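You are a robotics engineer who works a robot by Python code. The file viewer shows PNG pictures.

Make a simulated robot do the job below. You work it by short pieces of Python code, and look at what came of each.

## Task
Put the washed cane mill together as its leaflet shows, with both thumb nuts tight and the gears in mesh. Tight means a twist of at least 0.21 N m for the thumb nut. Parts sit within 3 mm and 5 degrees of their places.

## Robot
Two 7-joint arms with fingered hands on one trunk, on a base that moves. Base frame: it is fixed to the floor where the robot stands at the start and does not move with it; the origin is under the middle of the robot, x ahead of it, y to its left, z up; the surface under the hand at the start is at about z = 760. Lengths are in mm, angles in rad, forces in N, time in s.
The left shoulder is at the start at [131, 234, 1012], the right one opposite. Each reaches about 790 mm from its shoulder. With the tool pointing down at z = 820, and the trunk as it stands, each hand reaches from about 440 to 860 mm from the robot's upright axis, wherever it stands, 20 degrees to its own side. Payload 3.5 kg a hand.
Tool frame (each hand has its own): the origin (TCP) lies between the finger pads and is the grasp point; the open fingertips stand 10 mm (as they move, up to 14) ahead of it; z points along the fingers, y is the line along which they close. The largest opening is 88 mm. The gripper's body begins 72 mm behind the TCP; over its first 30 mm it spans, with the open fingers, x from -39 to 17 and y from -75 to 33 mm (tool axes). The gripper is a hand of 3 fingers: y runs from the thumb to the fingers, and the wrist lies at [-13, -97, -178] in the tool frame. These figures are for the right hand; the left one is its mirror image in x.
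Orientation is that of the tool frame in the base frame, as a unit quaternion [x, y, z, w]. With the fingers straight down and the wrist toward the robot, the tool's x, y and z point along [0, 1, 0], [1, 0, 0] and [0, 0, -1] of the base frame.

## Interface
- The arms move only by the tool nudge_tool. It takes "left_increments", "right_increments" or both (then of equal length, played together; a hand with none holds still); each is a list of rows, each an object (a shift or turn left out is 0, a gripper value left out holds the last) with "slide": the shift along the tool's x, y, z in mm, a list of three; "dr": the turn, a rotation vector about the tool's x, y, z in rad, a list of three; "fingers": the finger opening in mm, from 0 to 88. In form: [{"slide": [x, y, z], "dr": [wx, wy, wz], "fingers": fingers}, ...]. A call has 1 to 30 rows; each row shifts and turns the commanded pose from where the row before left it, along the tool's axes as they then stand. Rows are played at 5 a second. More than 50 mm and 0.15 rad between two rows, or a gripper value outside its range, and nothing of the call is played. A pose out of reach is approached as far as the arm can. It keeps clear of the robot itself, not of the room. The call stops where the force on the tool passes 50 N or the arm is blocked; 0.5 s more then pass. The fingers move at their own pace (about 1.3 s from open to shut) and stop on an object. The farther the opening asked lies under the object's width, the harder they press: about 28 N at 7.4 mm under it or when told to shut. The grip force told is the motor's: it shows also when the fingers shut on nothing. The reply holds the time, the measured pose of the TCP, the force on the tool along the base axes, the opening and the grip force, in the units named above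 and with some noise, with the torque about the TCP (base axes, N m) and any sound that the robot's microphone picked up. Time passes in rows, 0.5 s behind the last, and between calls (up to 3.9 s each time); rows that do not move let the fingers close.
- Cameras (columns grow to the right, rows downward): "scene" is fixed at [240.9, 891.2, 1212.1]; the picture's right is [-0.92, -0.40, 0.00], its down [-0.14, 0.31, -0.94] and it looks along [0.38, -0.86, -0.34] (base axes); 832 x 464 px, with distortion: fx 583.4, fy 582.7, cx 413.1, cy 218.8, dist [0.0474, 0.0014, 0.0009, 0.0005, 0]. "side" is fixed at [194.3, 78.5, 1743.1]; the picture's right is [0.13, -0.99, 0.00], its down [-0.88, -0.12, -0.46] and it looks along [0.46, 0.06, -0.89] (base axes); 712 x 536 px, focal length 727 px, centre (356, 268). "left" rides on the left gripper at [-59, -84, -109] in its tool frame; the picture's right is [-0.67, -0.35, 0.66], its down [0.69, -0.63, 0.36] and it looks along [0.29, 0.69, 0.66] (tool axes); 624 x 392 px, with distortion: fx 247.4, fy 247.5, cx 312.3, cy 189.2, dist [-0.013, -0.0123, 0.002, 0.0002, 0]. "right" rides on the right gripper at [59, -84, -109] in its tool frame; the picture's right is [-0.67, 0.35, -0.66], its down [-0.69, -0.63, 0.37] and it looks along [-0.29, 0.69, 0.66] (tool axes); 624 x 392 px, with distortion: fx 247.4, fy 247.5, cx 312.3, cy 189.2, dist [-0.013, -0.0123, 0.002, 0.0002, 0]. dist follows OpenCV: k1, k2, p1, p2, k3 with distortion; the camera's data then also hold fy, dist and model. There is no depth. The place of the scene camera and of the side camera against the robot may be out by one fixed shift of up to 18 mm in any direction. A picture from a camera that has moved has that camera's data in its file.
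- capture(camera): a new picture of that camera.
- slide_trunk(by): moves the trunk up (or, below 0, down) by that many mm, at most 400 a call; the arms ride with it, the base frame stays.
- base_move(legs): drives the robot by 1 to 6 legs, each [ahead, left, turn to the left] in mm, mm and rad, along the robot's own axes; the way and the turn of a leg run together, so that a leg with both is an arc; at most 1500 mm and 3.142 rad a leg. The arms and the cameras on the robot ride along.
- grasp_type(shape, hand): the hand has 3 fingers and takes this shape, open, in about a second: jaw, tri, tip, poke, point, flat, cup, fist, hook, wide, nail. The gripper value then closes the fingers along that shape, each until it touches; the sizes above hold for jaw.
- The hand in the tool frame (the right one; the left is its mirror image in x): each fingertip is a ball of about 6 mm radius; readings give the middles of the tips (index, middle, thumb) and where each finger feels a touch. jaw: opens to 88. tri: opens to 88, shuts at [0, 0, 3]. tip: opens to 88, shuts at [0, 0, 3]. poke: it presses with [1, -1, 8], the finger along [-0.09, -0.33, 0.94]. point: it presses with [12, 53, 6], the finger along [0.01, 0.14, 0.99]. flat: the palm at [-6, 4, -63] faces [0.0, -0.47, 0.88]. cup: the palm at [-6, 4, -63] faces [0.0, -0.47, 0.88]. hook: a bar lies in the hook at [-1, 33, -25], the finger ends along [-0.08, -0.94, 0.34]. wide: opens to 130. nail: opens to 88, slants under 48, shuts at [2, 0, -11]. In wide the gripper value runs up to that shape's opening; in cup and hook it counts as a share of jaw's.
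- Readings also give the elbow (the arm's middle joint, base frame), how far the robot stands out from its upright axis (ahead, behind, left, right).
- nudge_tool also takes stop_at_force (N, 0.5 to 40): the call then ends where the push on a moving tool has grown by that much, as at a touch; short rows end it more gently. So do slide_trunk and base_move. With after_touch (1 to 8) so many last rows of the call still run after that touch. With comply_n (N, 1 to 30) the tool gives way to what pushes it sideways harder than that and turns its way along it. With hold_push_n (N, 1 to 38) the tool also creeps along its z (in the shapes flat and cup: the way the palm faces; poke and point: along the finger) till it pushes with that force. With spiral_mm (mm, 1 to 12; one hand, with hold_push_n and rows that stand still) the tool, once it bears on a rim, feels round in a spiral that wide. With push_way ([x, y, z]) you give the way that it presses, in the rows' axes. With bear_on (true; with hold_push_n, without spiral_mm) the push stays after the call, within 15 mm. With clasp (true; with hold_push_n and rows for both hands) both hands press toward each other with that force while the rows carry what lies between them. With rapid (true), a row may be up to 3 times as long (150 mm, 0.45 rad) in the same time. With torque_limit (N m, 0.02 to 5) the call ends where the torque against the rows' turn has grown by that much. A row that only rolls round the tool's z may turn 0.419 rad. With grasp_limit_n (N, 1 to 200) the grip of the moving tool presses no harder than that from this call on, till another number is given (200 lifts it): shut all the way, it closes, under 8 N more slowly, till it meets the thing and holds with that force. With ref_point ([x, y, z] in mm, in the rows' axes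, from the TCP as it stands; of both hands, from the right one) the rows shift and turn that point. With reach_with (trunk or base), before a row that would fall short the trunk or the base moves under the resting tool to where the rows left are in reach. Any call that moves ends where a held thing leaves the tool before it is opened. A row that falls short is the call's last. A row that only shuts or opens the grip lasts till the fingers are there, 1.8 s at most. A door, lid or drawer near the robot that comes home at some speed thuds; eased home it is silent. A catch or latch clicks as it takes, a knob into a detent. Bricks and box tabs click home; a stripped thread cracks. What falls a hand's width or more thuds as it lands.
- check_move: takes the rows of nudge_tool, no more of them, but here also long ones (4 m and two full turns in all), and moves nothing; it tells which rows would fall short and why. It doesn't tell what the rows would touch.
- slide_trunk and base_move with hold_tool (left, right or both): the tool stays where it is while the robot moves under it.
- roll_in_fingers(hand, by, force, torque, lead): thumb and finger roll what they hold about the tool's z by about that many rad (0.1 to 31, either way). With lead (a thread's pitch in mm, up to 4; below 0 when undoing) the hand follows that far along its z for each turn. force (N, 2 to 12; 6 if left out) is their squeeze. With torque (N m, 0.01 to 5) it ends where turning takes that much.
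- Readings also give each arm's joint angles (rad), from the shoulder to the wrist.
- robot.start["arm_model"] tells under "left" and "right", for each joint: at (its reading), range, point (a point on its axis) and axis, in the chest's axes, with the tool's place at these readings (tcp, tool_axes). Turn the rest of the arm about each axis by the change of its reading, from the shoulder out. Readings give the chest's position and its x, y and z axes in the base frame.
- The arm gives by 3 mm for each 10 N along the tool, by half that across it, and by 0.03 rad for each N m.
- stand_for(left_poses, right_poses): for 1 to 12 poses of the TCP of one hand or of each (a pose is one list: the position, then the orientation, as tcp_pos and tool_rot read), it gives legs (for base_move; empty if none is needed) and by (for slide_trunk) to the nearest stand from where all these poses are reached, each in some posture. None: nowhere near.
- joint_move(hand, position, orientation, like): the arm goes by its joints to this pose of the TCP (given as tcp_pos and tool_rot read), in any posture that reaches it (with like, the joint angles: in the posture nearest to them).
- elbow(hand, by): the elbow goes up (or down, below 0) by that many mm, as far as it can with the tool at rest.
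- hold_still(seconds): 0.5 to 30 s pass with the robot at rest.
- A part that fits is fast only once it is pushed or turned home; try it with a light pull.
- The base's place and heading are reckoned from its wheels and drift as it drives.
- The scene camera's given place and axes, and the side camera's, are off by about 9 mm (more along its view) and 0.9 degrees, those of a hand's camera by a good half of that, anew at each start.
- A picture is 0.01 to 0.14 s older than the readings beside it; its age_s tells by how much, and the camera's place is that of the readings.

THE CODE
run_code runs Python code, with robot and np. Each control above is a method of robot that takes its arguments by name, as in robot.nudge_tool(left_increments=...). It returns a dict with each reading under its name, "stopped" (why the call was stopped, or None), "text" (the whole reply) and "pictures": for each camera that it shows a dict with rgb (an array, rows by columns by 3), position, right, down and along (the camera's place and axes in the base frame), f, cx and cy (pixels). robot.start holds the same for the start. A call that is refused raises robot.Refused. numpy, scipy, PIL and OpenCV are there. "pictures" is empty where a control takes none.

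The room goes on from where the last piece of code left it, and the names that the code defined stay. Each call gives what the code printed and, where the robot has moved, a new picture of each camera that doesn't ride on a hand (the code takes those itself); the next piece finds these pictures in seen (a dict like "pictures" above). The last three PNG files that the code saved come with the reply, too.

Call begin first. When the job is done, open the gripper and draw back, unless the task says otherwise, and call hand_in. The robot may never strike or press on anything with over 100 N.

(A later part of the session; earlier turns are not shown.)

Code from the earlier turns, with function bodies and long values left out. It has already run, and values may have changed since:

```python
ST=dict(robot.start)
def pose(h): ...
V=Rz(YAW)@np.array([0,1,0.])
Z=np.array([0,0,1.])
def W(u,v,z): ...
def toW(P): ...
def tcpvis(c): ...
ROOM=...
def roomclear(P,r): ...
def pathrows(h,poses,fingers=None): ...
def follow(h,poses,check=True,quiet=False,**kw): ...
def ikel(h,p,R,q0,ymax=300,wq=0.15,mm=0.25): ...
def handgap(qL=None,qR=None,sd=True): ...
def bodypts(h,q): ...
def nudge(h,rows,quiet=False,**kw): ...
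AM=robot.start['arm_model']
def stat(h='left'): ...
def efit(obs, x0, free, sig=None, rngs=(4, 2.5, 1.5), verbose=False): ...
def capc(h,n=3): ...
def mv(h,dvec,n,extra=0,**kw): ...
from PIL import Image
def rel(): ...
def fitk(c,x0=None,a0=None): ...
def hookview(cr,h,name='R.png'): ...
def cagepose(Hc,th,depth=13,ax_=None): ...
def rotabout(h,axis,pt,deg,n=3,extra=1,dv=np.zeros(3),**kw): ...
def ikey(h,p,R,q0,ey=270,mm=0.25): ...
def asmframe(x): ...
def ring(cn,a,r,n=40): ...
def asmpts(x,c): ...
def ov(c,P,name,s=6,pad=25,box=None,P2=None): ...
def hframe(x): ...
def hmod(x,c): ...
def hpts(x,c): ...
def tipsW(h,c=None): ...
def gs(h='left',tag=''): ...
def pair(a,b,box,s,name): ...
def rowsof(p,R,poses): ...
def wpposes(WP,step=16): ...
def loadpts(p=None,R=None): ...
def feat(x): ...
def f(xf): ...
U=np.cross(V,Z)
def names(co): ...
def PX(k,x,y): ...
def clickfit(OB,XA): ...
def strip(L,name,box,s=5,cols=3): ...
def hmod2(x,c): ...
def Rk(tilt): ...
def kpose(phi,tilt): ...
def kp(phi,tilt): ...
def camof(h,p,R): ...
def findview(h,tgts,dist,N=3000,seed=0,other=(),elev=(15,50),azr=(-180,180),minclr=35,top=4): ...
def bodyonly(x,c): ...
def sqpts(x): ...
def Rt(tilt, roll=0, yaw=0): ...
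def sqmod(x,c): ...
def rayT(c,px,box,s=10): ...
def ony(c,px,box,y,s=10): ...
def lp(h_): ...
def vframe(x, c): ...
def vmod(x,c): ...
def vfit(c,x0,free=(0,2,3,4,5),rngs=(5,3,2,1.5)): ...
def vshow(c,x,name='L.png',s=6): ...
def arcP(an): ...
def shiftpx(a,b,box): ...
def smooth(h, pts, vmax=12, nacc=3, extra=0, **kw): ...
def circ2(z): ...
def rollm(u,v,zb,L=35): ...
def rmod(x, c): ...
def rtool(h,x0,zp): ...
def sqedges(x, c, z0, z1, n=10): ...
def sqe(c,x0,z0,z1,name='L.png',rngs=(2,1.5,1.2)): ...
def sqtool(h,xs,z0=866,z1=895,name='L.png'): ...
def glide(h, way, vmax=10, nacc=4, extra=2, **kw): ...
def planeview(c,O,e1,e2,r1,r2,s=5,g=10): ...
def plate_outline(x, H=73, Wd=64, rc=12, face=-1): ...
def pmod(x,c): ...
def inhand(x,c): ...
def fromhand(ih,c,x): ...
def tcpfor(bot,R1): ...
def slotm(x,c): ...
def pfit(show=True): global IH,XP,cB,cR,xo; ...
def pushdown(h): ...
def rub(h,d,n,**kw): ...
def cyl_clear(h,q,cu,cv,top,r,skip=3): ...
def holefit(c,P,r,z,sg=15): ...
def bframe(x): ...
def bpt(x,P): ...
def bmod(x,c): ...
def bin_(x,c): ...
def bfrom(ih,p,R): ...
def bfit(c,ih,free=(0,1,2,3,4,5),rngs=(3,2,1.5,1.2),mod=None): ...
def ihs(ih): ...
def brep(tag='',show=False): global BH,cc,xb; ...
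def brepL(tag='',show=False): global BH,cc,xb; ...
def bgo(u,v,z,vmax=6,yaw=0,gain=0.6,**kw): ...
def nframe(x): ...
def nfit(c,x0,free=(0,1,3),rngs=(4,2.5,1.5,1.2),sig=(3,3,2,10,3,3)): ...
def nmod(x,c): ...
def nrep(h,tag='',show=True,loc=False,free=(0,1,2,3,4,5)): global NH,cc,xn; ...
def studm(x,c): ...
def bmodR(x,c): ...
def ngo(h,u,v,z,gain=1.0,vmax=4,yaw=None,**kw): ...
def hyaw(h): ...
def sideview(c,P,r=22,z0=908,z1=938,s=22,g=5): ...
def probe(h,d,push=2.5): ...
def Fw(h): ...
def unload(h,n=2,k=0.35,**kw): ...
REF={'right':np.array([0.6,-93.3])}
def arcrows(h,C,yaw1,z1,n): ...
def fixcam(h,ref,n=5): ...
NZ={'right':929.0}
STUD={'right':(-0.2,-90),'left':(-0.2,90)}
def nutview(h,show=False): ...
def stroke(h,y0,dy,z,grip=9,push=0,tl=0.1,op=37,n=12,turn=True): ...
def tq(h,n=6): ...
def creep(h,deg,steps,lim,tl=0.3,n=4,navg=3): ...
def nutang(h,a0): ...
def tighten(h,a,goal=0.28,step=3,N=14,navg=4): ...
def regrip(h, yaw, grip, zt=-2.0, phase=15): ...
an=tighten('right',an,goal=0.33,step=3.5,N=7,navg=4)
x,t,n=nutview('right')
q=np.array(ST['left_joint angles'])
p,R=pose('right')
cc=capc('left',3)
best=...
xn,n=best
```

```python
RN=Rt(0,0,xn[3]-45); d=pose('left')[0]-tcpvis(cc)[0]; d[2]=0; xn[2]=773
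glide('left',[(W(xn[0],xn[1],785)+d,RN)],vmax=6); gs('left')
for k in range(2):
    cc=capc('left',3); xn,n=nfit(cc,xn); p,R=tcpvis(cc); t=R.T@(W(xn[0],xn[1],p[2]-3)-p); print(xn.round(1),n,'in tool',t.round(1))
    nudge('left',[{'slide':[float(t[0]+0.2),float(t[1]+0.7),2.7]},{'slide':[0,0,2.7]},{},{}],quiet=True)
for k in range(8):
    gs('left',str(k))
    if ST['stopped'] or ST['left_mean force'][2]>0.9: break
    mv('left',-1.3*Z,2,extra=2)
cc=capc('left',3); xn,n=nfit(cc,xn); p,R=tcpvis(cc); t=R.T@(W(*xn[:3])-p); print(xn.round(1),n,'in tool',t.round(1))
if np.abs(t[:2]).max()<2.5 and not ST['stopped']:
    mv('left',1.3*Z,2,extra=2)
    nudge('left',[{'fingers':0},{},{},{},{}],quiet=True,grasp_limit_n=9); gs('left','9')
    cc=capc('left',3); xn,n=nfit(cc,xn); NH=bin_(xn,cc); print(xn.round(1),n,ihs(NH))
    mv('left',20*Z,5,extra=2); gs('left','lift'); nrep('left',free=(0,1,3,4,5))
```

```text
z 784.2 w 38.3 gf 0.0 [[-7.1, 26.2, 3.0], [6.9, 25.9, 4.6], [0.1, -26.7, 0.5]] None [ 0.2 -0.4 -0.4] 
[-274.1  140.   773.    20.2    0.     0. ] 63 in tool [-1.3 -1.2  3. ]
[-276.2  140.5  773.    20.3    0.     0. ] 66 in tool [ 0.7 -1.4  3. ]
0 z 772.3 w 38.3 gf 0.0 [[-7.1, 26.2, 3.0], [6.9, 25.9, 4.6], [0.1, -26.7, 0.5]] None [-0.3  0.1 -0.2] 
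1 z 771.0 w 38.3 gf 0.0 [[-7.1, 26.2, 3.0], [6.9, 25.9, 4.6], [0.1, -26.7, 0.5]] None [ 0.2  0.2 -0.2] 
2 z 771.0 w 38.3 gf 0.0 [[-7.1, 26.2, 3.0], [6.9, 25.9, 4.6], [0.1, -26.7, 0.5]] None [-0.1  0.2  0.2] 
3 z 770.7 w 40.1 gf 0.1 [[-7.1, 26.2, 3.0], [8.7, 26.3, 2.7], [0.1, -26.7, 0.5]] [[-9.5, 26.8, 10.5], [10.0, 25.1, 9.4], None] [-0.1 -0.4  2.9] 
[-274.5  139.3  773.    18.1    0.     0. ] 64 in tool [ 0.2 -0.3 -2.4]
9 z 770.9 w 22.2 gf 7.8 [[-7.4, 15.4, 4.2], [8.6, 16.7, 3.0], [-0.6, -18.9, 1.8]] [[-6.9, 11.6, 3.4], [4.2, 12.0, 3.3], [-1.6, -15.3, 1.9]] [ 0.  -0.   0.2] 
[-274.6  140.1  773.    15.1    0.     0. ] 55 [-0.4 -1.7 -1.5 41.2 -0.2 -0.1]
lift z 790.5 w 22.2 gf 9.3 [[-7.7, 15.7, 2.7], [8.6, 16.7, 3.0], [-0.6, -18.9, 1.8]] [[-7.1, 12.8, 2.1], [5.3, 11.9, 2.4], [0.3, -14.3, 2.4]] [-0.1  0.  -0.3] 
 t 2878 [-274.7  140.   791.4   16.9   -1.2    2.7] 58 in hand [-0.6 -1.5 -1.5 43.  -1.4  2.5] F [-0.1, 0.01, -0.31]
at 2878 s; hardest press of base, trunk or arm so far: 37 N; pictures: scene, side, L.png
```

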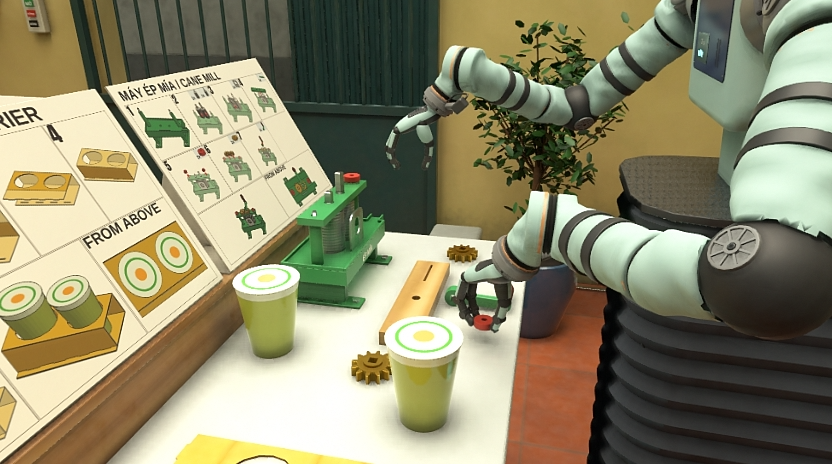

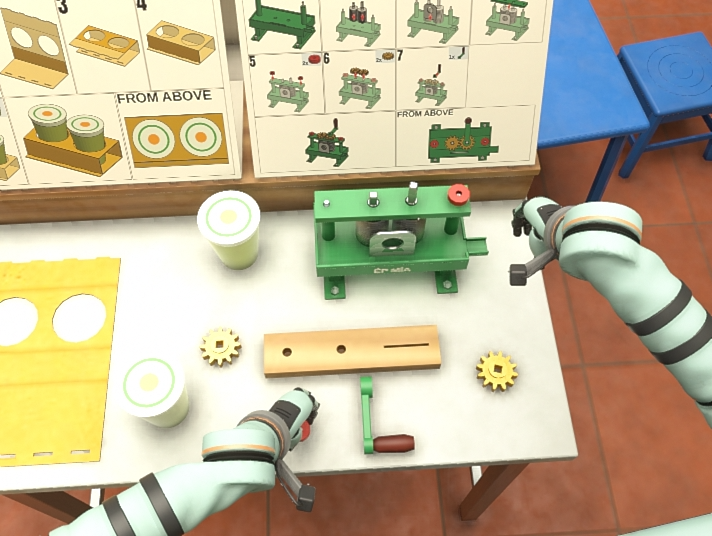

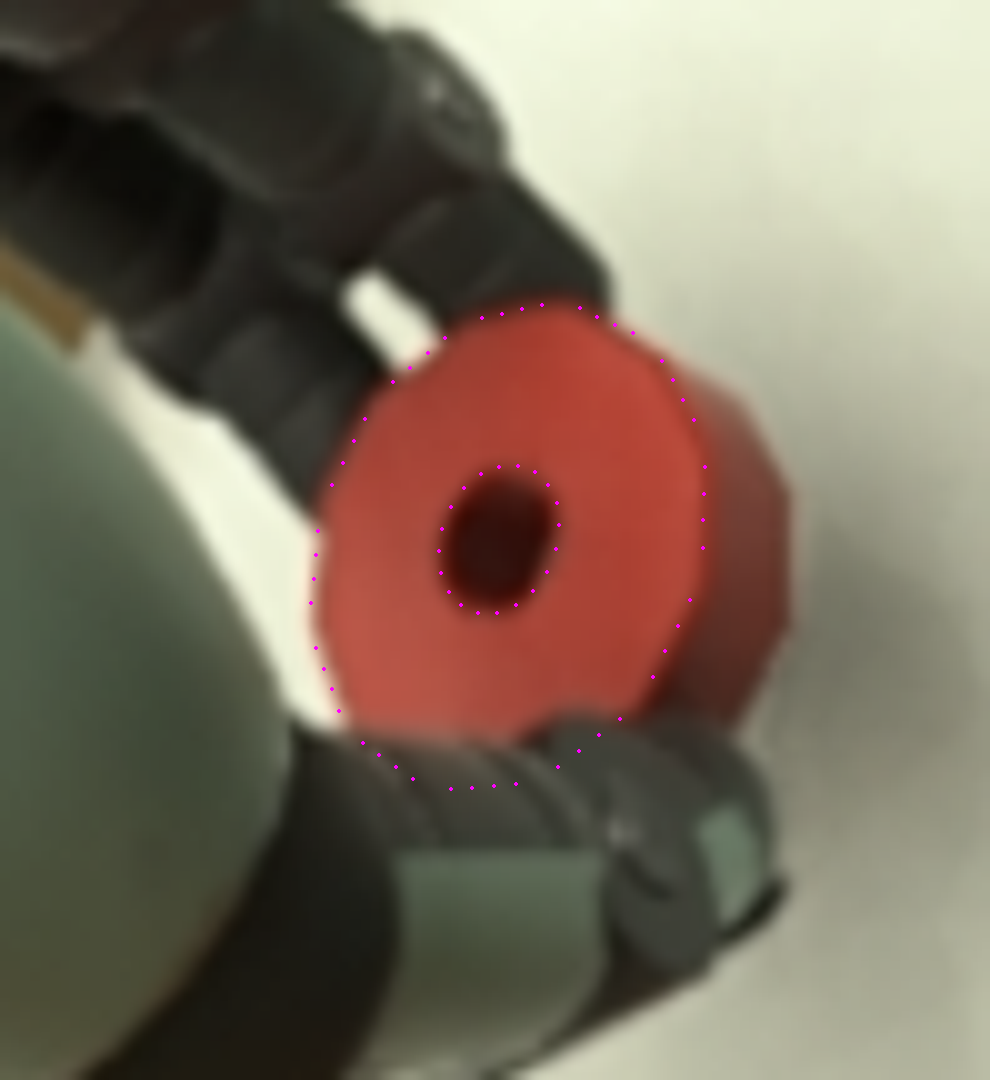

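```python
q=np.array(ST['left_joint angles'])
for yaw in (-60,-45,0,30,45):
    q_,e,el=ikel('left',W(0,90,925),Rt(0,0,yaw),q,ymax=450); lo,hi=np.array(AM['left']['range']).T
    print(yaw,e,q_.round(2),el,'margin %.2f'%np.minimum(q_-lo,hi-q_).min(),'gap',round(handgap(q_,sd=False)))
RN=Rt(0,0,-15); p,R=pose('left')
glide('left',[(W(-262,140,860),R),(W(-130,125,935),RN),(W(-10,123,942),RN)],vmax=17); gs('left')
NH=(np.array([-0.8,-2,-2.2]),NH[1]); nrep('left',loc=True,free=(0,1,3,4,5),show=False)
x,E=efit([(cc,studm)],[-0.2,90,920.3],[0,1],sig=[2,2,1],rngs=(2.5,1.5,1)); print('stud',x.round(1))
ov(cc,np.vstack([m[0] for m in studm(x,cc)]),'A.png',8,pad=70,P2=np.vstack([m[0] for m in nmod(xn,cc)]))
```

```text
-60 0.0 [ 1.11  0.43 -0.63  0.78  1.69 -1.29 -0.43] [ 320.  293. 1118.] margin 0.74 gap 191
-45 0.0 [ 1.04  0.47 -0.65  0.98  1.45 -1.2  -0.03] [ 309.  311. 1102.] margin 0.87 gap 197
0 0.0 [ 1.01  0.43 -0.73  1.19  0.89 -1.42  1.17] [ 303.  302. 1088.] margin 0.83 gap 137
30 0.0 [ 1.02  0.22 -0.56  1.05  0.65 -1.78  1.7 ] [ 304.  242. 1077.] margin 0.62 gap 127
45 0.0 [ 1.07  0.09 -0.44  0.88  0.52 -1.9   1.92] [ 307.  204. 1085.] margin 0.50 gap 117
 z 942.8 w 21.8 gf 9.3 [[-7.4, 16.7, 3.0], [7.3, 14.7, 3.2], [-0.5, -18.5, 1.3]] [[-5.9, 12.2, 2.6], [4.4, 12.5, 2.9], [-0.9, -13.3, 2.3]] [0.  0.1 0.1] 
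 t 2884 [-11.9 123.7 946.   27.8  -0.7   1.5] 53 in hand [-0.9 -2.1 -2.2 43.  -0.5  1.7] F [0.01, 0.06, 0.07]
stud [ -1.4  89.9 920.3]
at 2884 s; hardest press of base, trunk or arm so far: 37 N; pictures: scene, side, A.png
```

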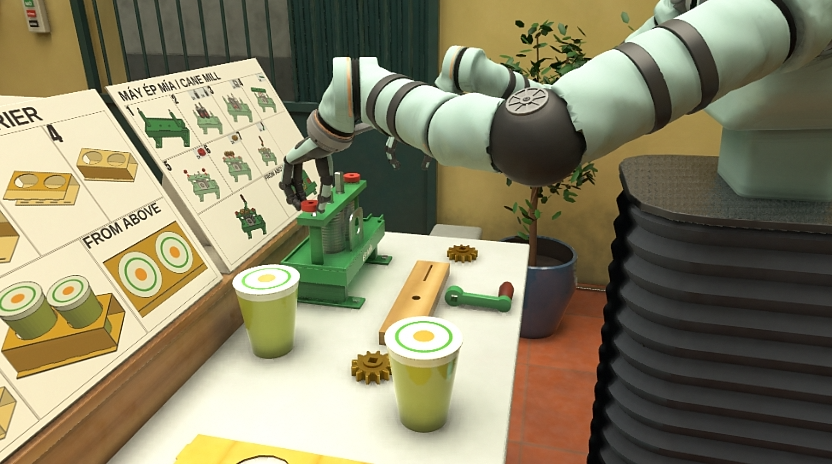

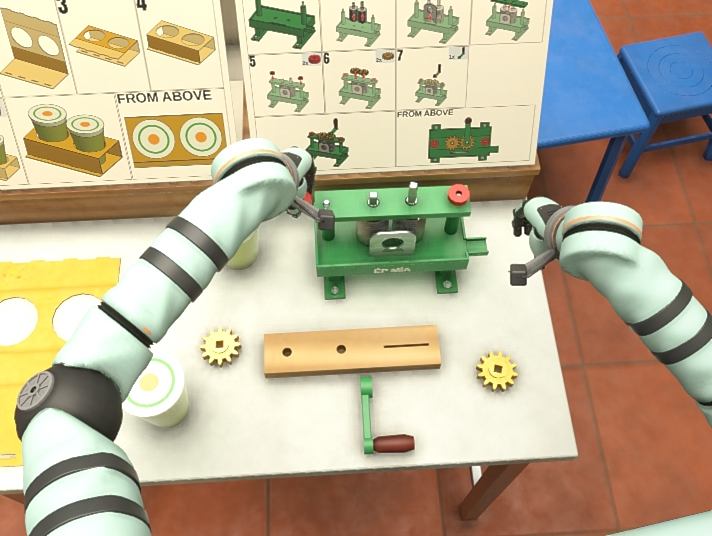

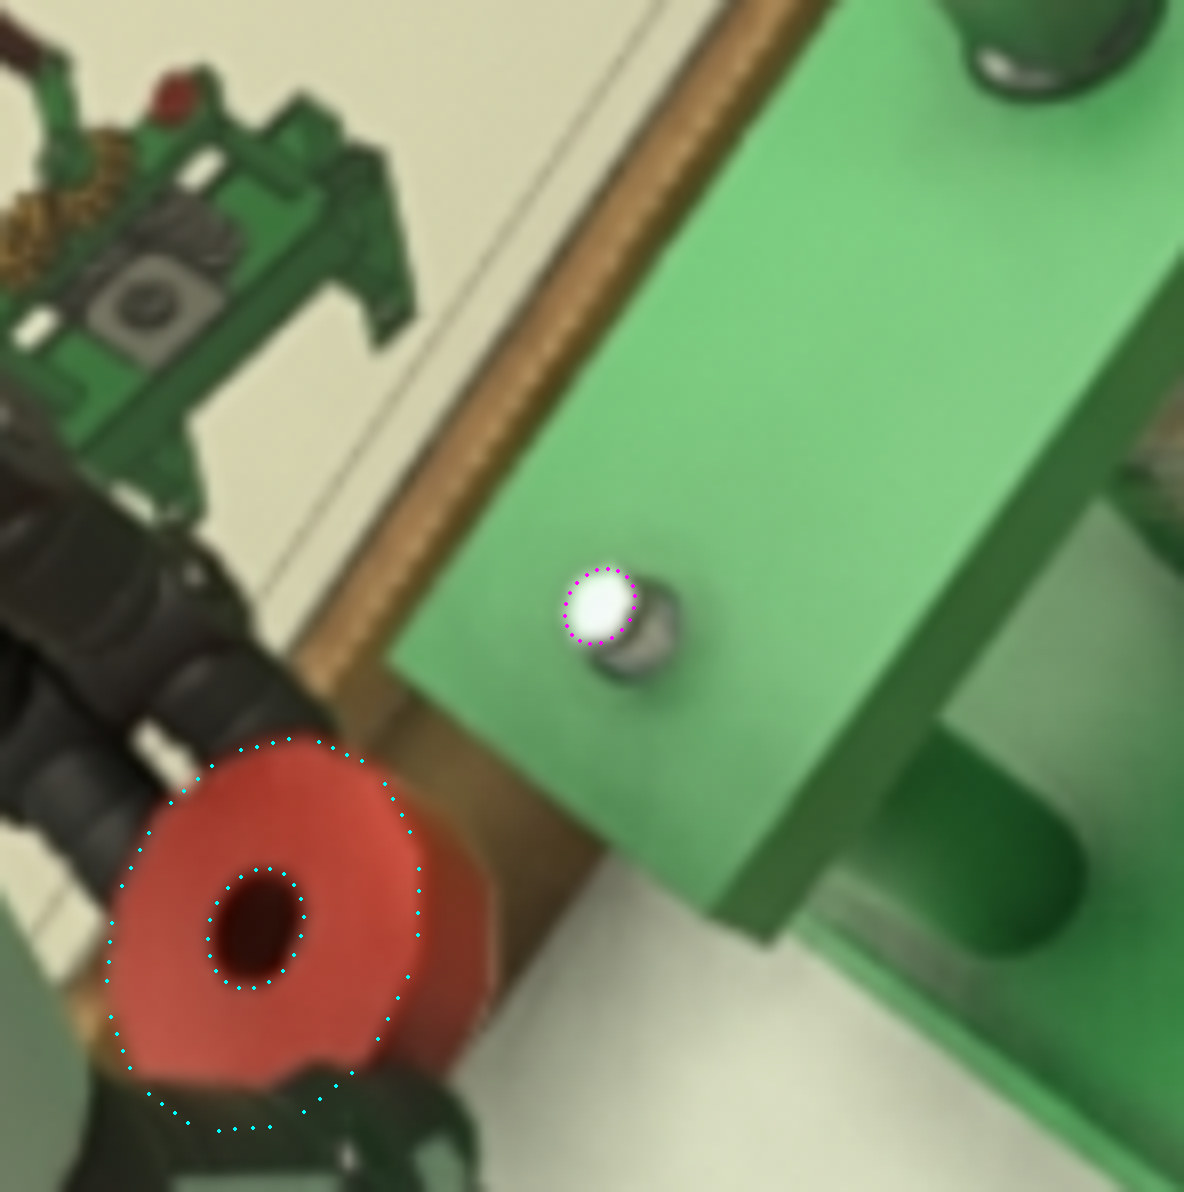

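```python
SU=(-1.0,89.9); FR=(0,1,3,4,5)
ngo('left',*SU,938,vmax=7,yaw=15); nrep('left',loc=True,show=False,free=FR)
ngo('left',*SU,935.5,gain=0.8); nrep('left',loc=True,show=False,free=FR)
for k in range(8):
    ngo('left',*SU,xn[2]-1.3,gain=0.6); nrep('left',str(k),loc=True,show=False,free=FR)
    if ST['stopped'] or ST['left_mean force'][2]>1.0: break
gs('left')
d=np.array([SU[0]-xn[0],SU[1]-xn[1]]); probe('left',d[0]*U+d[1]*V,2)
cS=capc('scene',10); Image.fromarray(sideview(cS,W(0,90,920),z0=900,z1=945)).save('S.png')
```

```text
t 2886 [  0.5  90.8 937.3  56.3   1.6   0.7] 55 in hand [-1.  -2.2 -2.2 41.1  1.8  0.6] F [-0.31, 0.11, -0.7]
 t 2887 [ -0.9  90.6 935.2  57.5   0.3   1.4] 57 in hand [-1.2 -2.3 -2.2 42.3  0.6  1.3] F [-0.21, 0.15, 0.06]
0 t 2888 [ -0.9  89.8 933.9  58.1  -0.    2. ] 56 in hand [-1.3 -2.3 -2.2 43.   0.3  2. ] F [-0.3, -0.18, -0.03]
1 t 2889 [ -1.5  88.9 933.3  57.   -0.    1.9] 56 in hand [-1.3 -2.3 -2.2 41.8  0.2  1.8] F [0.13, -0.02, -0.64]
2 t 2890 [ -0.9  89.1 931.1  58.2   0.6  -0.4] 56 in hand [-1.7 -2.6 -2.2 43.1  0.9 -0.4] F [0.73, -0.78, -1.55]
3 t 2891 [ -0.9  89.3 930.9  58.1   0.4  -0.3] 56 in hand [-1.9 -2.5 -2.2 42.9  0.7 -0.3] F [-0.06, -0.61, 1.11]
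 z 929.1 w 20.6 gf 8.9 [[-7.5, 15.3, 3.0], [7.2, 15.5, 3.5], [-0.4, -19.4, 2.2]] [[-7.9, 11.9, 3.2], [4.6, 11.5, 3.0], [-1.2, -14.9, 3.2]] [-0.1 -0.6  1.1] 
tcp [  0.43  90.06 929.  ] vis [  1.1  91.9 928.6] F [-0.1 -1.1  1.7] nut [ -0.8  89.4 930.8  58.    0.3  -0.2] hand [-1.9 -2.5 -2.2]
at 2892 s; hardest press of base, trunk or arm so far: 37 N; pictures: scene, side, S.png
```

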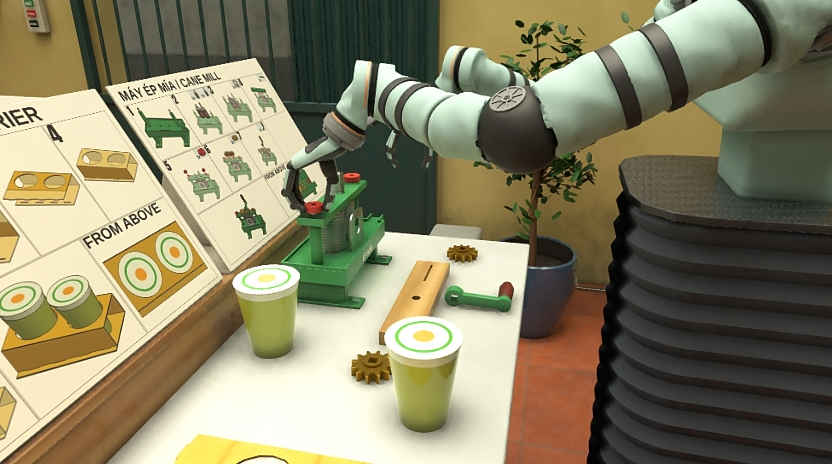

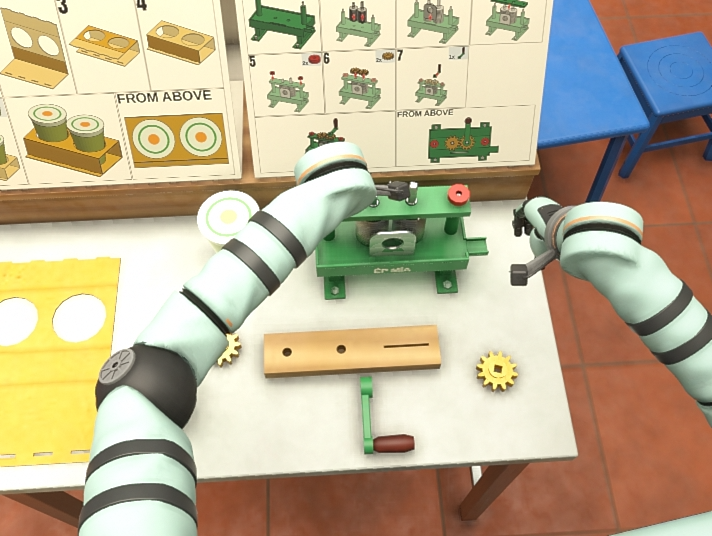

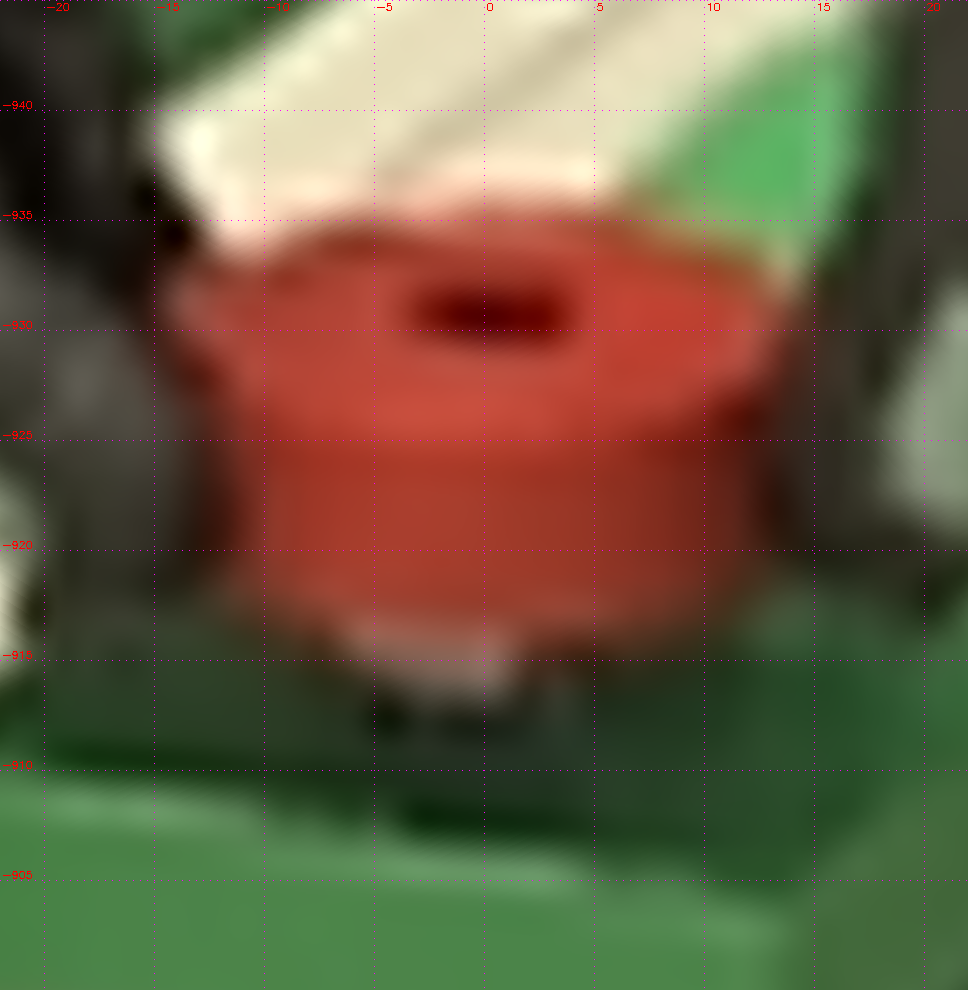

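```python
for d in (1.5*U,-3*U,1.5*U): probe('left',d,2)
print(unload('left',hold_push_n=2))
p,R=pose('left'); REF['left']=toW(p)[:2]; NZ['left']=930.8; STUD['left']=(-0.8,89.5)
held=abs(xn[0]+0.8)<1.2 and xn[2]<931.6
if held:
    rotabout('left',Z,p+R@np.array([-0.8,-1,0]),-70,n=12,extra=3,hold_push_n=2.5,torque_limit=0.13); gs('left'); print(ST['left_torque'],hyaw('left'),toW(pose('left')[0]))
    for k in range(4):
        r=stroke('left',30,-85,927.5,push=2,tl=0.13)
        if r: print(r); break
    cS=capc('scene',10); Image.fromarray(sideview(cS,W(0,90,920),z0=900,z1=945)).save('S.png')
```

```text
tcp [ -0.01  90.38 928.8 ] vis [  1.5  92.  928.8] F [-2.4 -0.9  1.6] nut [ -0.8  89.3 931.   58.2   0.4  -0.3] hand [-2.1 -2.9 -2.2]
tcp [ -0.56  89.28 928.7 ] vis [  0.   92.  928.7] F [ 2.2 -1.   2.2] nut [ -0.8  89.2 930.9  57.6   0.3   0.1] hand [-2.4 -1.5 -2.2]
tcp [ -0.01  89.45 928.8 ] vis [  0.5  92.3 928.8] F [ 1.  -1.4  2. ] nut [ -0.9  89.3 931.   58.2   0.4  -0.2] hand [-2.5 -2.1 -2.2]
[-0.  -0.1  1.8]
 z 927.1 w 21.4 gf 9.4 [[-8.1, 17.3, 3.3], [7.4, 16.2, 4.2], [-0.4, -17.3, 1.6]] [[-7.4, 12.7, 3.2], [4.8, 11.8, 3.8], [-0.3, -14.0, 2.5]] [ 2.1 -0.4  2.5] 
[-0.042, -0.038, 0.01] -54.7333715872546 [  2.2   88.84 927.1 ]
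nut [ -0.3  88.8 930.8  16.1] 67 t [-0.3 -0.5 -2.2] F0 [0.6 0.6 0.1] | F [2.7 2.  2.3] Tz 0.06 yaw 39>-46 z 928.4 w 20.3 
nut [ -0.6  88.9 930.5  -8.5] 67 t [-0.3 -0.1 -1.9] F0 [-0.1  0.4  0.2] | F [2.3 2.6 1.6] Tz 0.03 yaw 39>-46 z 926.8 w 23.7 
nut [ -0.6  89.3 930.2  28.4] 67 t [ 0.7  0.2 -1.8] F0 [ 1.3  0.2 -0. ] | F [1.3 0.8 1.8] Tz 0.03 yaw 15>-69 z 926.4 w 22.4 
nut [ -0.8  89.  929.9  28.7] 65 t [ 0.1 -0.4 -1.3] F0 [0.6 0.5 0.1] | F [2.6 2.5 1.6] Tz 0.03 yaw 17>-68 z 927.4 w 23.3
at 2946 s; hardest press of base, trunk or arm so far: 37 N; pictures: scene, side, S.png
```

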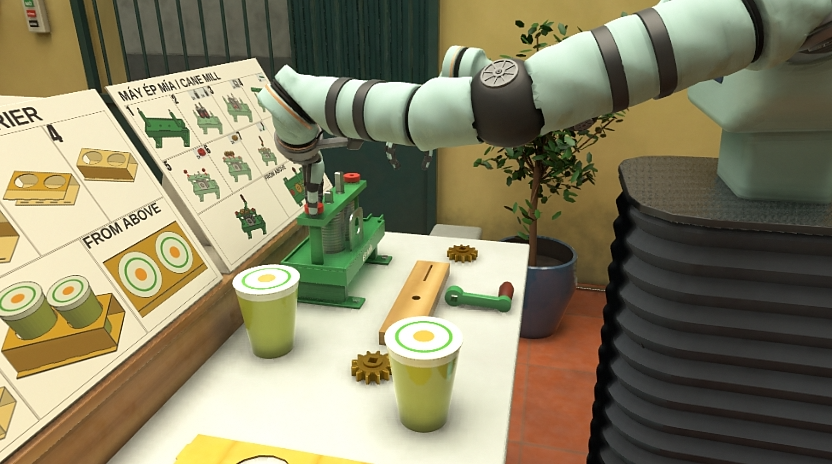

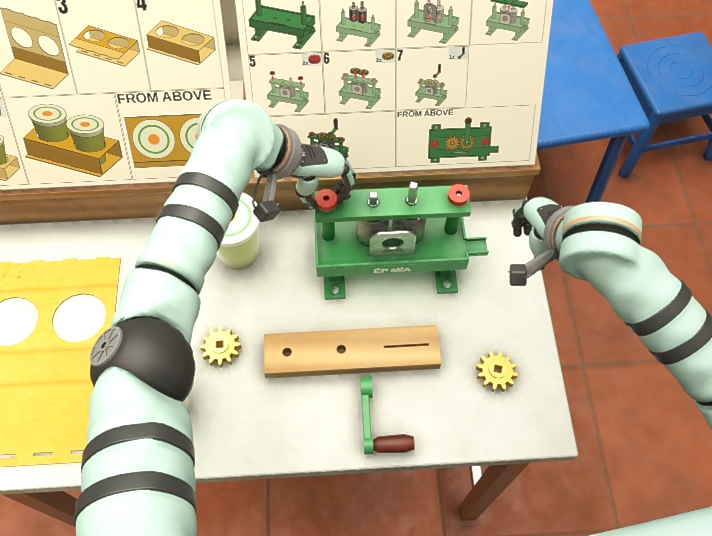

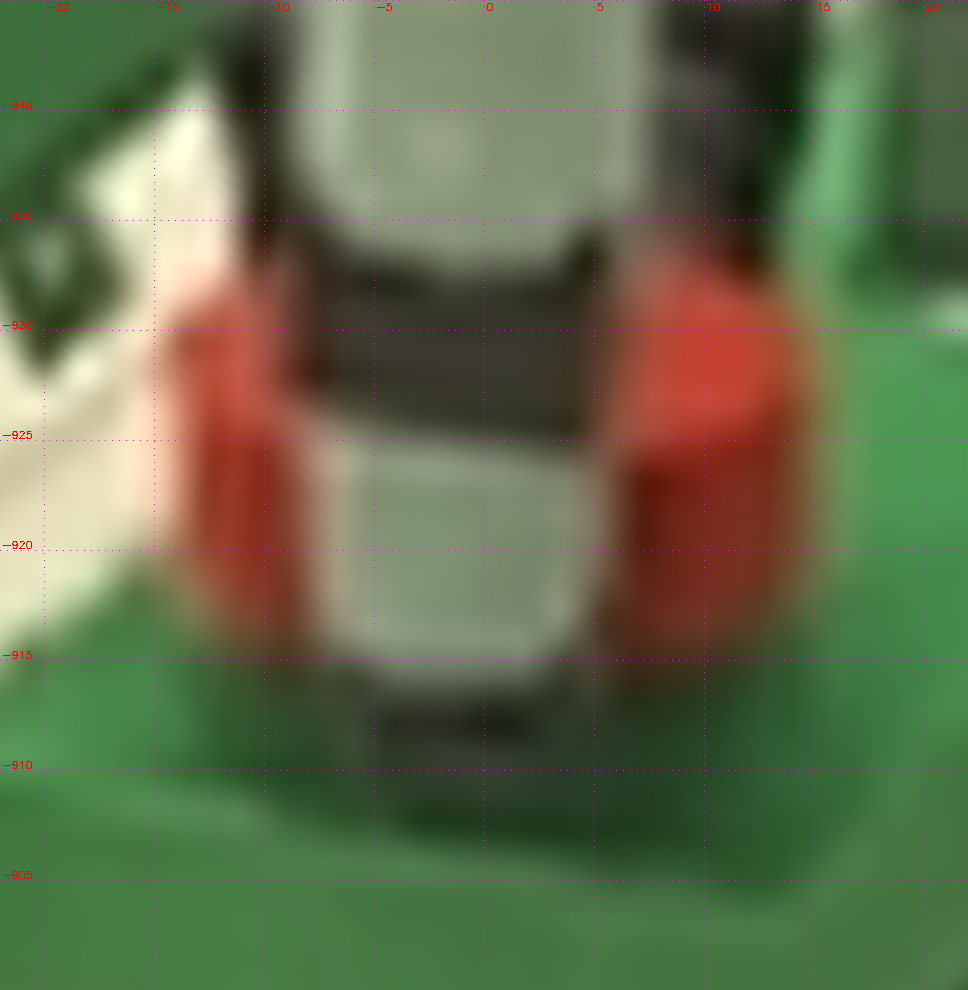

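```python
for k in range(16):
    if NZ['left']<925.55: break
    r=stroke('left',32,-78,max(NZ['left']-3,923.6),grip=11,tl=0.13)
    if r or ST['left_torque'][2]>0.12: print(r); break
print(NZ,tq('left'))
cS=capc('scene',10); Image.fromarray(sideview(cS,W(0,90,920),z0=900,z1=945)).save('S.png')
```

```text
nut [ -0.7  89.  929.6  11. ] 67 t [-0.4 -0.2 -1.9] F0 [0.5 0.8 0.2] | F [3.4 3.5 0.1] Tz 0.04 yaw 26>-52 z 927.2 w 22.9 
nut [ -0.4  88.9 929.3  -2.7] 67 t [ 0.2  0.1 -3. ] F0 [0.9 0.6 0.2] | F [ 1.9  1.5 -0.2] Tz 0.0 yaw 45>-33 z 925.7 w 20.7 
nut [ -0.7  89.  929.1  14.9] 65 t [-0.1  0.9 -2.9] F0 [-0.1  0.3 -0.1] | F [-0.4  3.3 -0.3] Tz 0.06 yaw 43>-34 z 925.5 w 23.3 
nut [ -0.6  89.  928.8   4.9] 65 t [ 0.   0.9 -1.5] F0 [ 0.8 -0.1 -0.1] | F [-2.3  0.6  0.1] Tz 0.01 yaw 39>-39 z 926.2 w 24.9 
nut [ -0.5  89.1 928.5  11.3] 66 t [ 0.8 -0.5 -3.6] F0 [0.7 0.9 0.1] | F [2.5 4.1 0.1] Tz 0.02 yaw 23>-55 z 925.8 w 22.4 
nut [ -0.6  89.1 928.3  18.3] 67 t [ 0.   0.7 -2.1] F0 [ 0.8  0.7 -0. ] | F [2.7 1.9 0. ] Tz 0.0 yaw 36>-42 z 924.8 w 22.7 
nut [ -0.7  89.2 928.   20.8] 66 t [ 0.8  1.1 -2.5] F0 [1.8 0.4 0.1] | F [ 2.2 -0.1 -0.2] Tz 0.02 yaw 19>-59 z 926.8 w 21.2 
nut [ -0.5  88.9 927.7  11.1] 66 t [-0.2  0.2 -3.4] F0 [1.4 0.9 0.1] | F [4.5 2.1 0.4] Tz 0.02 yaw 25>-53 z 922.6 w 23.8 
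nut [ -0.3  89.2 927.5  -4.6] 67 t [-0.2  0.6 -2.7] F0 [1.  0.7 0. ] | F [2.3 2.6 0.3] Tz 0.02 yaw 42>-36 z 924.0 w 21.5 
nut [ -0.5  89.1 927.2  10.3] 68 t [-0.3  0.2 -2.9] F0 [ 1.2  0.4 -0. ] | F [ 1.2  0.5 -0.7] Tz 0.01 yaw 22>-56 z 924.9 w 22.4 
nut [ -0.6  89.2 926.9  -8.2] 65 t [-0.3  0.3 -2.8] F0 [0.9 0.3 0. ] | F [1.3 1.2 0.6] Tz 0.05 yaw 38>-40 z 923.5 w 24.0 
nut [ -0.5  89.1 926.6   8.6] 65 t [ 0.2  0.5 -2.6] F0 [-0. -0.  0.] | F [ 0.7  3.9 -0. ] Tz -0.01 yaw 22>-56 z 922.8 w 22.9 
nut [ -0.3  89.  926.4 -11.7] 64 t [-0.1  0.4 -1.9] F0 [0.8 1.  0.2] | F [ 3.   3.5 -0.2] Tz 0.01 yaw 34>-44 z 923.2 w 22.7 
nut [ -0.5  89.1 926.1   0.4] 66 t [-0.8  0.6 -1.6] F0 [0.9 1.  0.4] | F [4.5 2.8 0.1] Tz 0.13 yaw 46>-31 z 923.5 w 22.1 stopped in row 15 (left hand): the torque grew by the amount asked; the commanded pose is now the measured one
stopped in row 15 (left hand): the torque grew by the amount asked; the commanded pose is now the measured one
{'right': np.float64(925.2115312849369), 'left': np.float64(925.8325367546706)} (array([ 0.  , -0.  ,  0.16]), array([0.02, 0.02, 0.01]))
at 3100 s; hardest press of base, trunk or arm so far: 37 N; pictures: scene, side, S.png
```

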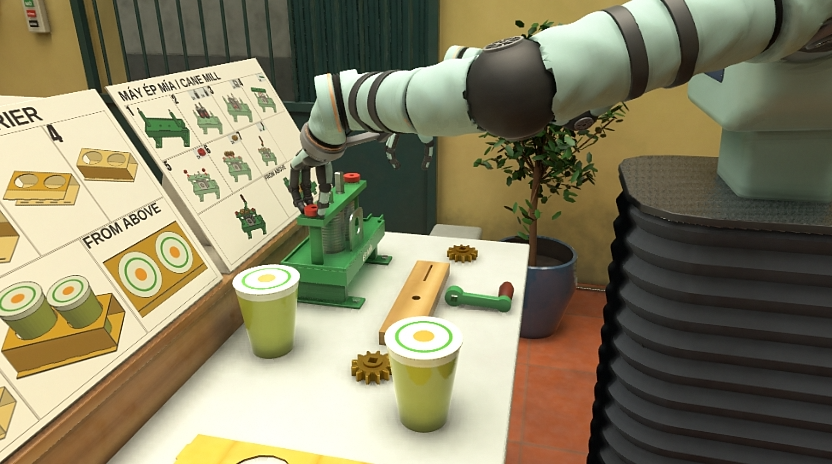

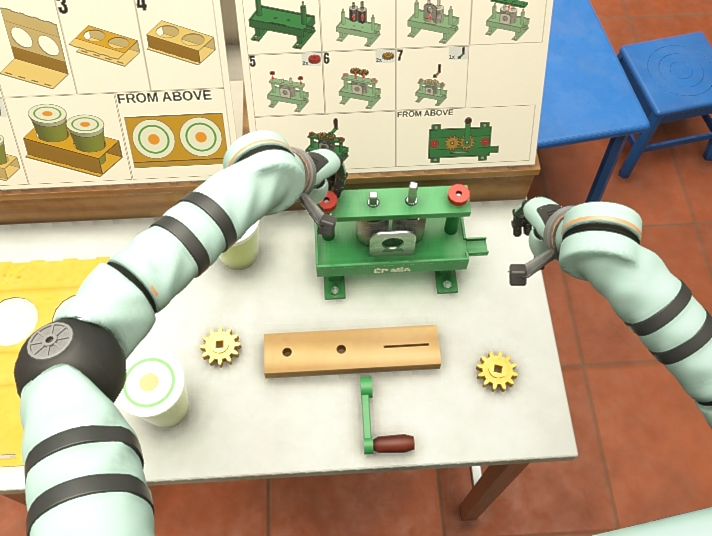

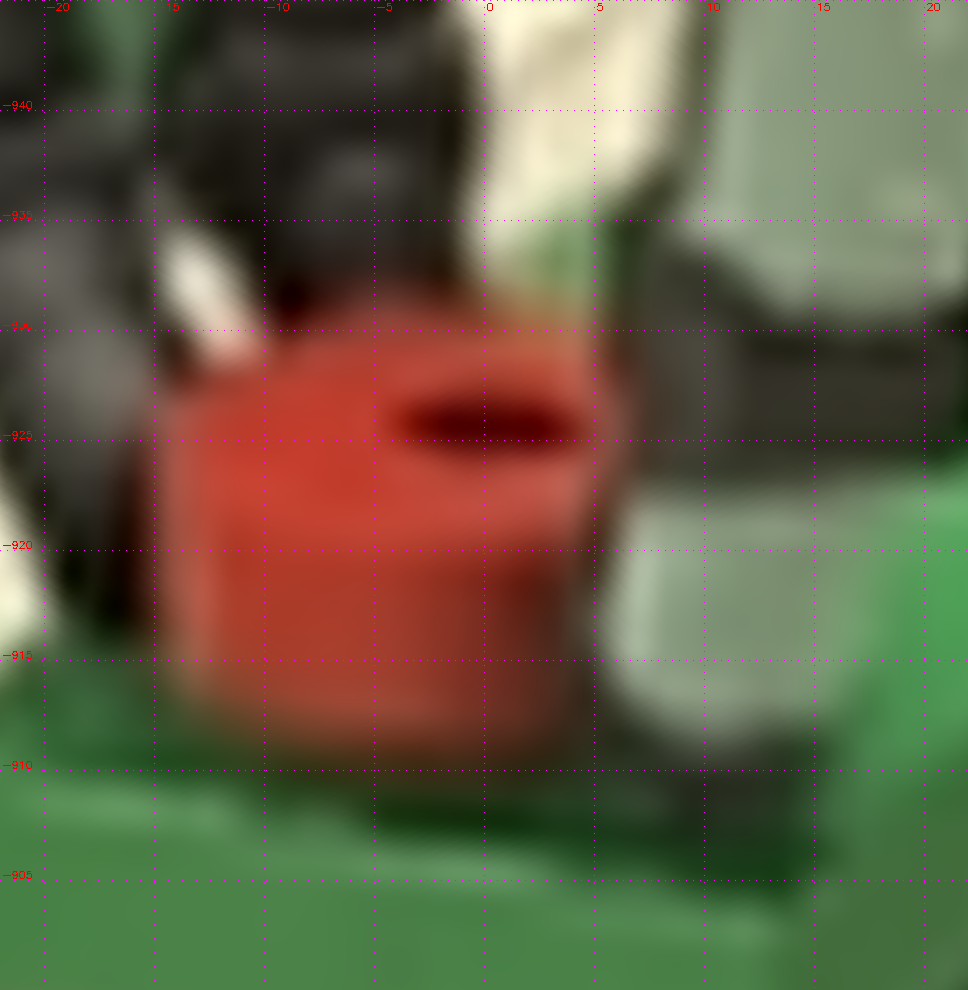

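```python
nudge('left',[{'fingers':38},{},{}],quiet=True); print('zero',tq('left',6)); NZ['left']=925.7
an=regrip('left',15,22,zt=-2.3)
an=tighten('left',an,goal=0.33,step=3.5,N=10,navg=4)
```

```text
zero (array([-0.01,  0.  , -0.01]), array([0.02, 0.01, 0.03]))
nut [ -0.8  89.6 925.7 -11.2] t [ 0.3  0.  -2. ] yaw 4 F [ 0.1 -0.3  0.2] T0 [-0.02 -0.02 -0.01]
 z 922.8 w 19.2 gf 21.8 [[-6.8, 16.2, 2.6], [8.1, 17.7, 2.6], [0.1, -15.2, 1.7]] [[-4.6, 14.2, 3.4], [6.6, 13.9, 2.9], [-0.1, -12.1, 2.6]] [ 0.9 -0.5 -0.2] 
yaw 1.0 Tz 0.040+-0.02 nut -11.1 F [ 0.1 -0.9  1.8] gf 22.0 [[-7.1, 16.8, 2.7], [8.1, 17.7, 2.6], [-1.4, -15.4, 2.1]] 
yaw -2.3 Tz 0.143+-0.01 nut -13.9 F [-0.7 -1.4  0.3] gf 22.1 [[-8.4, 14.5, 3.4], [8.1, 17.7, 2.6], [-1.4, -15.4, 2.1]] 
yaw -6.1 Tz 0.143+-0.02 nut -16.3 F [ 1.6 -1.2 -0.2] gf 22.3 [[-8.4, 14.5, 3.4], [8.6, 17.5, 4.1], [0.2, -16.5, 2.0]] 
yaw -9.3 Tz 0.192+-0.03 nut -19.5 F [-0.3 -1.6 -0.1] gf 21.9 [[-7.1, 14.5, 2.9], [8.2, 16.5, 3.8], [0.2, -16.5, 2.0]] 
yaw -12.8 Tz 0.212+-0.01 nut -17.7 F [-2.  -2.5  0.3] gf 21.8 [[-6.6, 15.9, 2.9], [7.8, 17.2, 3.2], [-1.1, -16.6, 1.0]] 
yaw -16.2 Tz 0.227+-0.02 nut -23.2 F [-1.  -2.2  0.3] gf 21.7 [[-6.6, 15.9, 2.9], [7.8, 17.2, 3.2], [1.4, -16.3, 1.8]] 
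yaw -19.6 Tz 0.268+-0.01 nut -26.4 F [-2.6  0.1  0. ] gf 21.6 [[-7.2, 15.2, 3.0], [7.8, 17.2, 3.2], [1.4, -16.3, 1.8]] 
yaw -23.0 Tz 0.270+-0.02 nut -27.9 F [-2.9  0.2 -0.2] gf 21.7 [[-7.2, 15.2, 3.0], [7.8, 17.2, 3.2], [1.4, -16.3, 1.8]] 
yaw -26.6 Tz 0.272+-0.02 nut -30.0 F [ 0.7 -0.1  0.3] gf 22.0 [[-6.7, 15.9, 2.0], [7.8, 17.2, 3.2], [1.2, -15.4, 2.4]] 
yaw -30.1 Tz 0.318+-0.02 nut -33.3 F [-2.9  0.2  0.1] gf 22.0 [[-6.6, 14.7, 2.4], [7.8, 17.2, 3.2], [-0.2, -16.0, 1.6]]
at 3140 s; hardest press of base, trunk or arm so far: 37 N; pictures: scene, side
```

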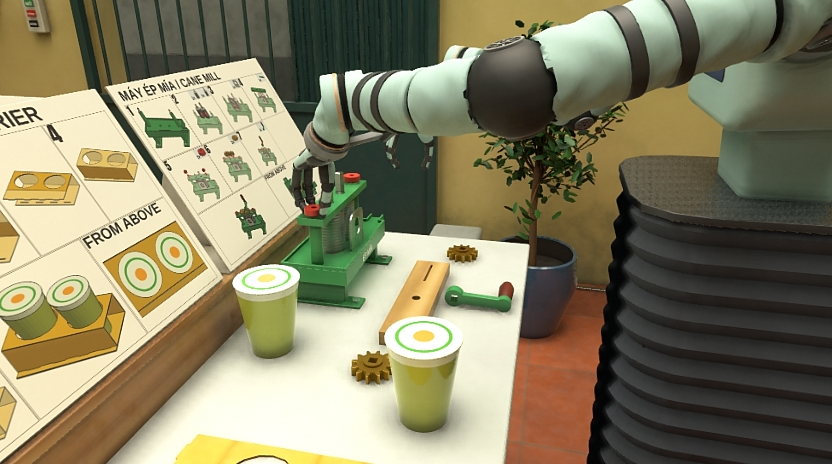

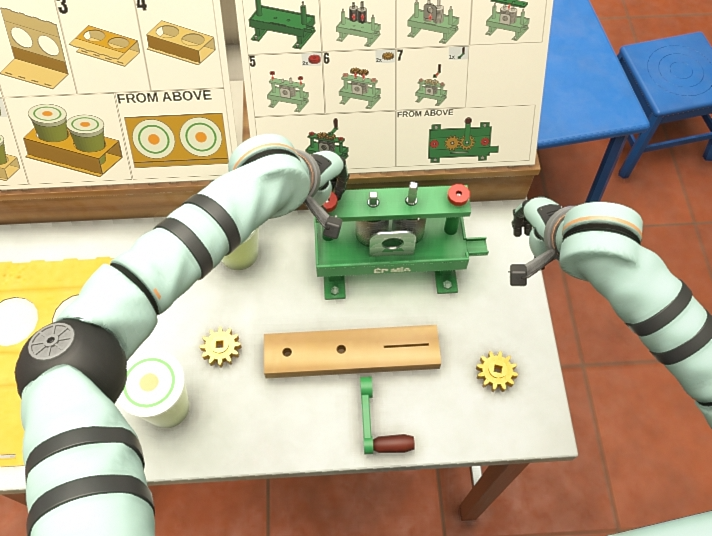

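```python
import inspect
stat('left'); stat('right')
nudge('left',[{'fingers':40},{},{}])
print(ST['stopped']); stat('left')
```

```text
left B [632.4 117.3 923.6] q [ 1.18  0.65 -1.14  1.18  1.38 -0.92  0.53] elb [ 320.  345. 1148.] clr (np.float64(-9.064679549273425), 'postL') w 18.6 
right B [ 541.6 -139.5  930.8] q [ 0.66  0.46 -0.49  1.73  0.88 -1.75  1.16] elb [ 234. -336. 1019.] clr (np.float64(65.63311814089), 'bridge') w 40.2 
left t=3141.8 p [722.35 187.29 924.  ] yaw/pitch/roll [-20.05  -0.6   -0.16] F [0.61 0.17 0.4 ] T [ 0.    0.02 -0.02] w 39.2 gf 0.1  
None
left B [632.3 117.6 924. ] q [ 1.18  0.66 -1.14  1.18  1.39 -0.92  0.51] elb [ 317.  347. 1151.] clr (np.float64(-5.828957409187069), 'postL') w 39.2
at 3142 s; hardest press of base, trunk or arm so far: 37 N; pictures: scene, side
```

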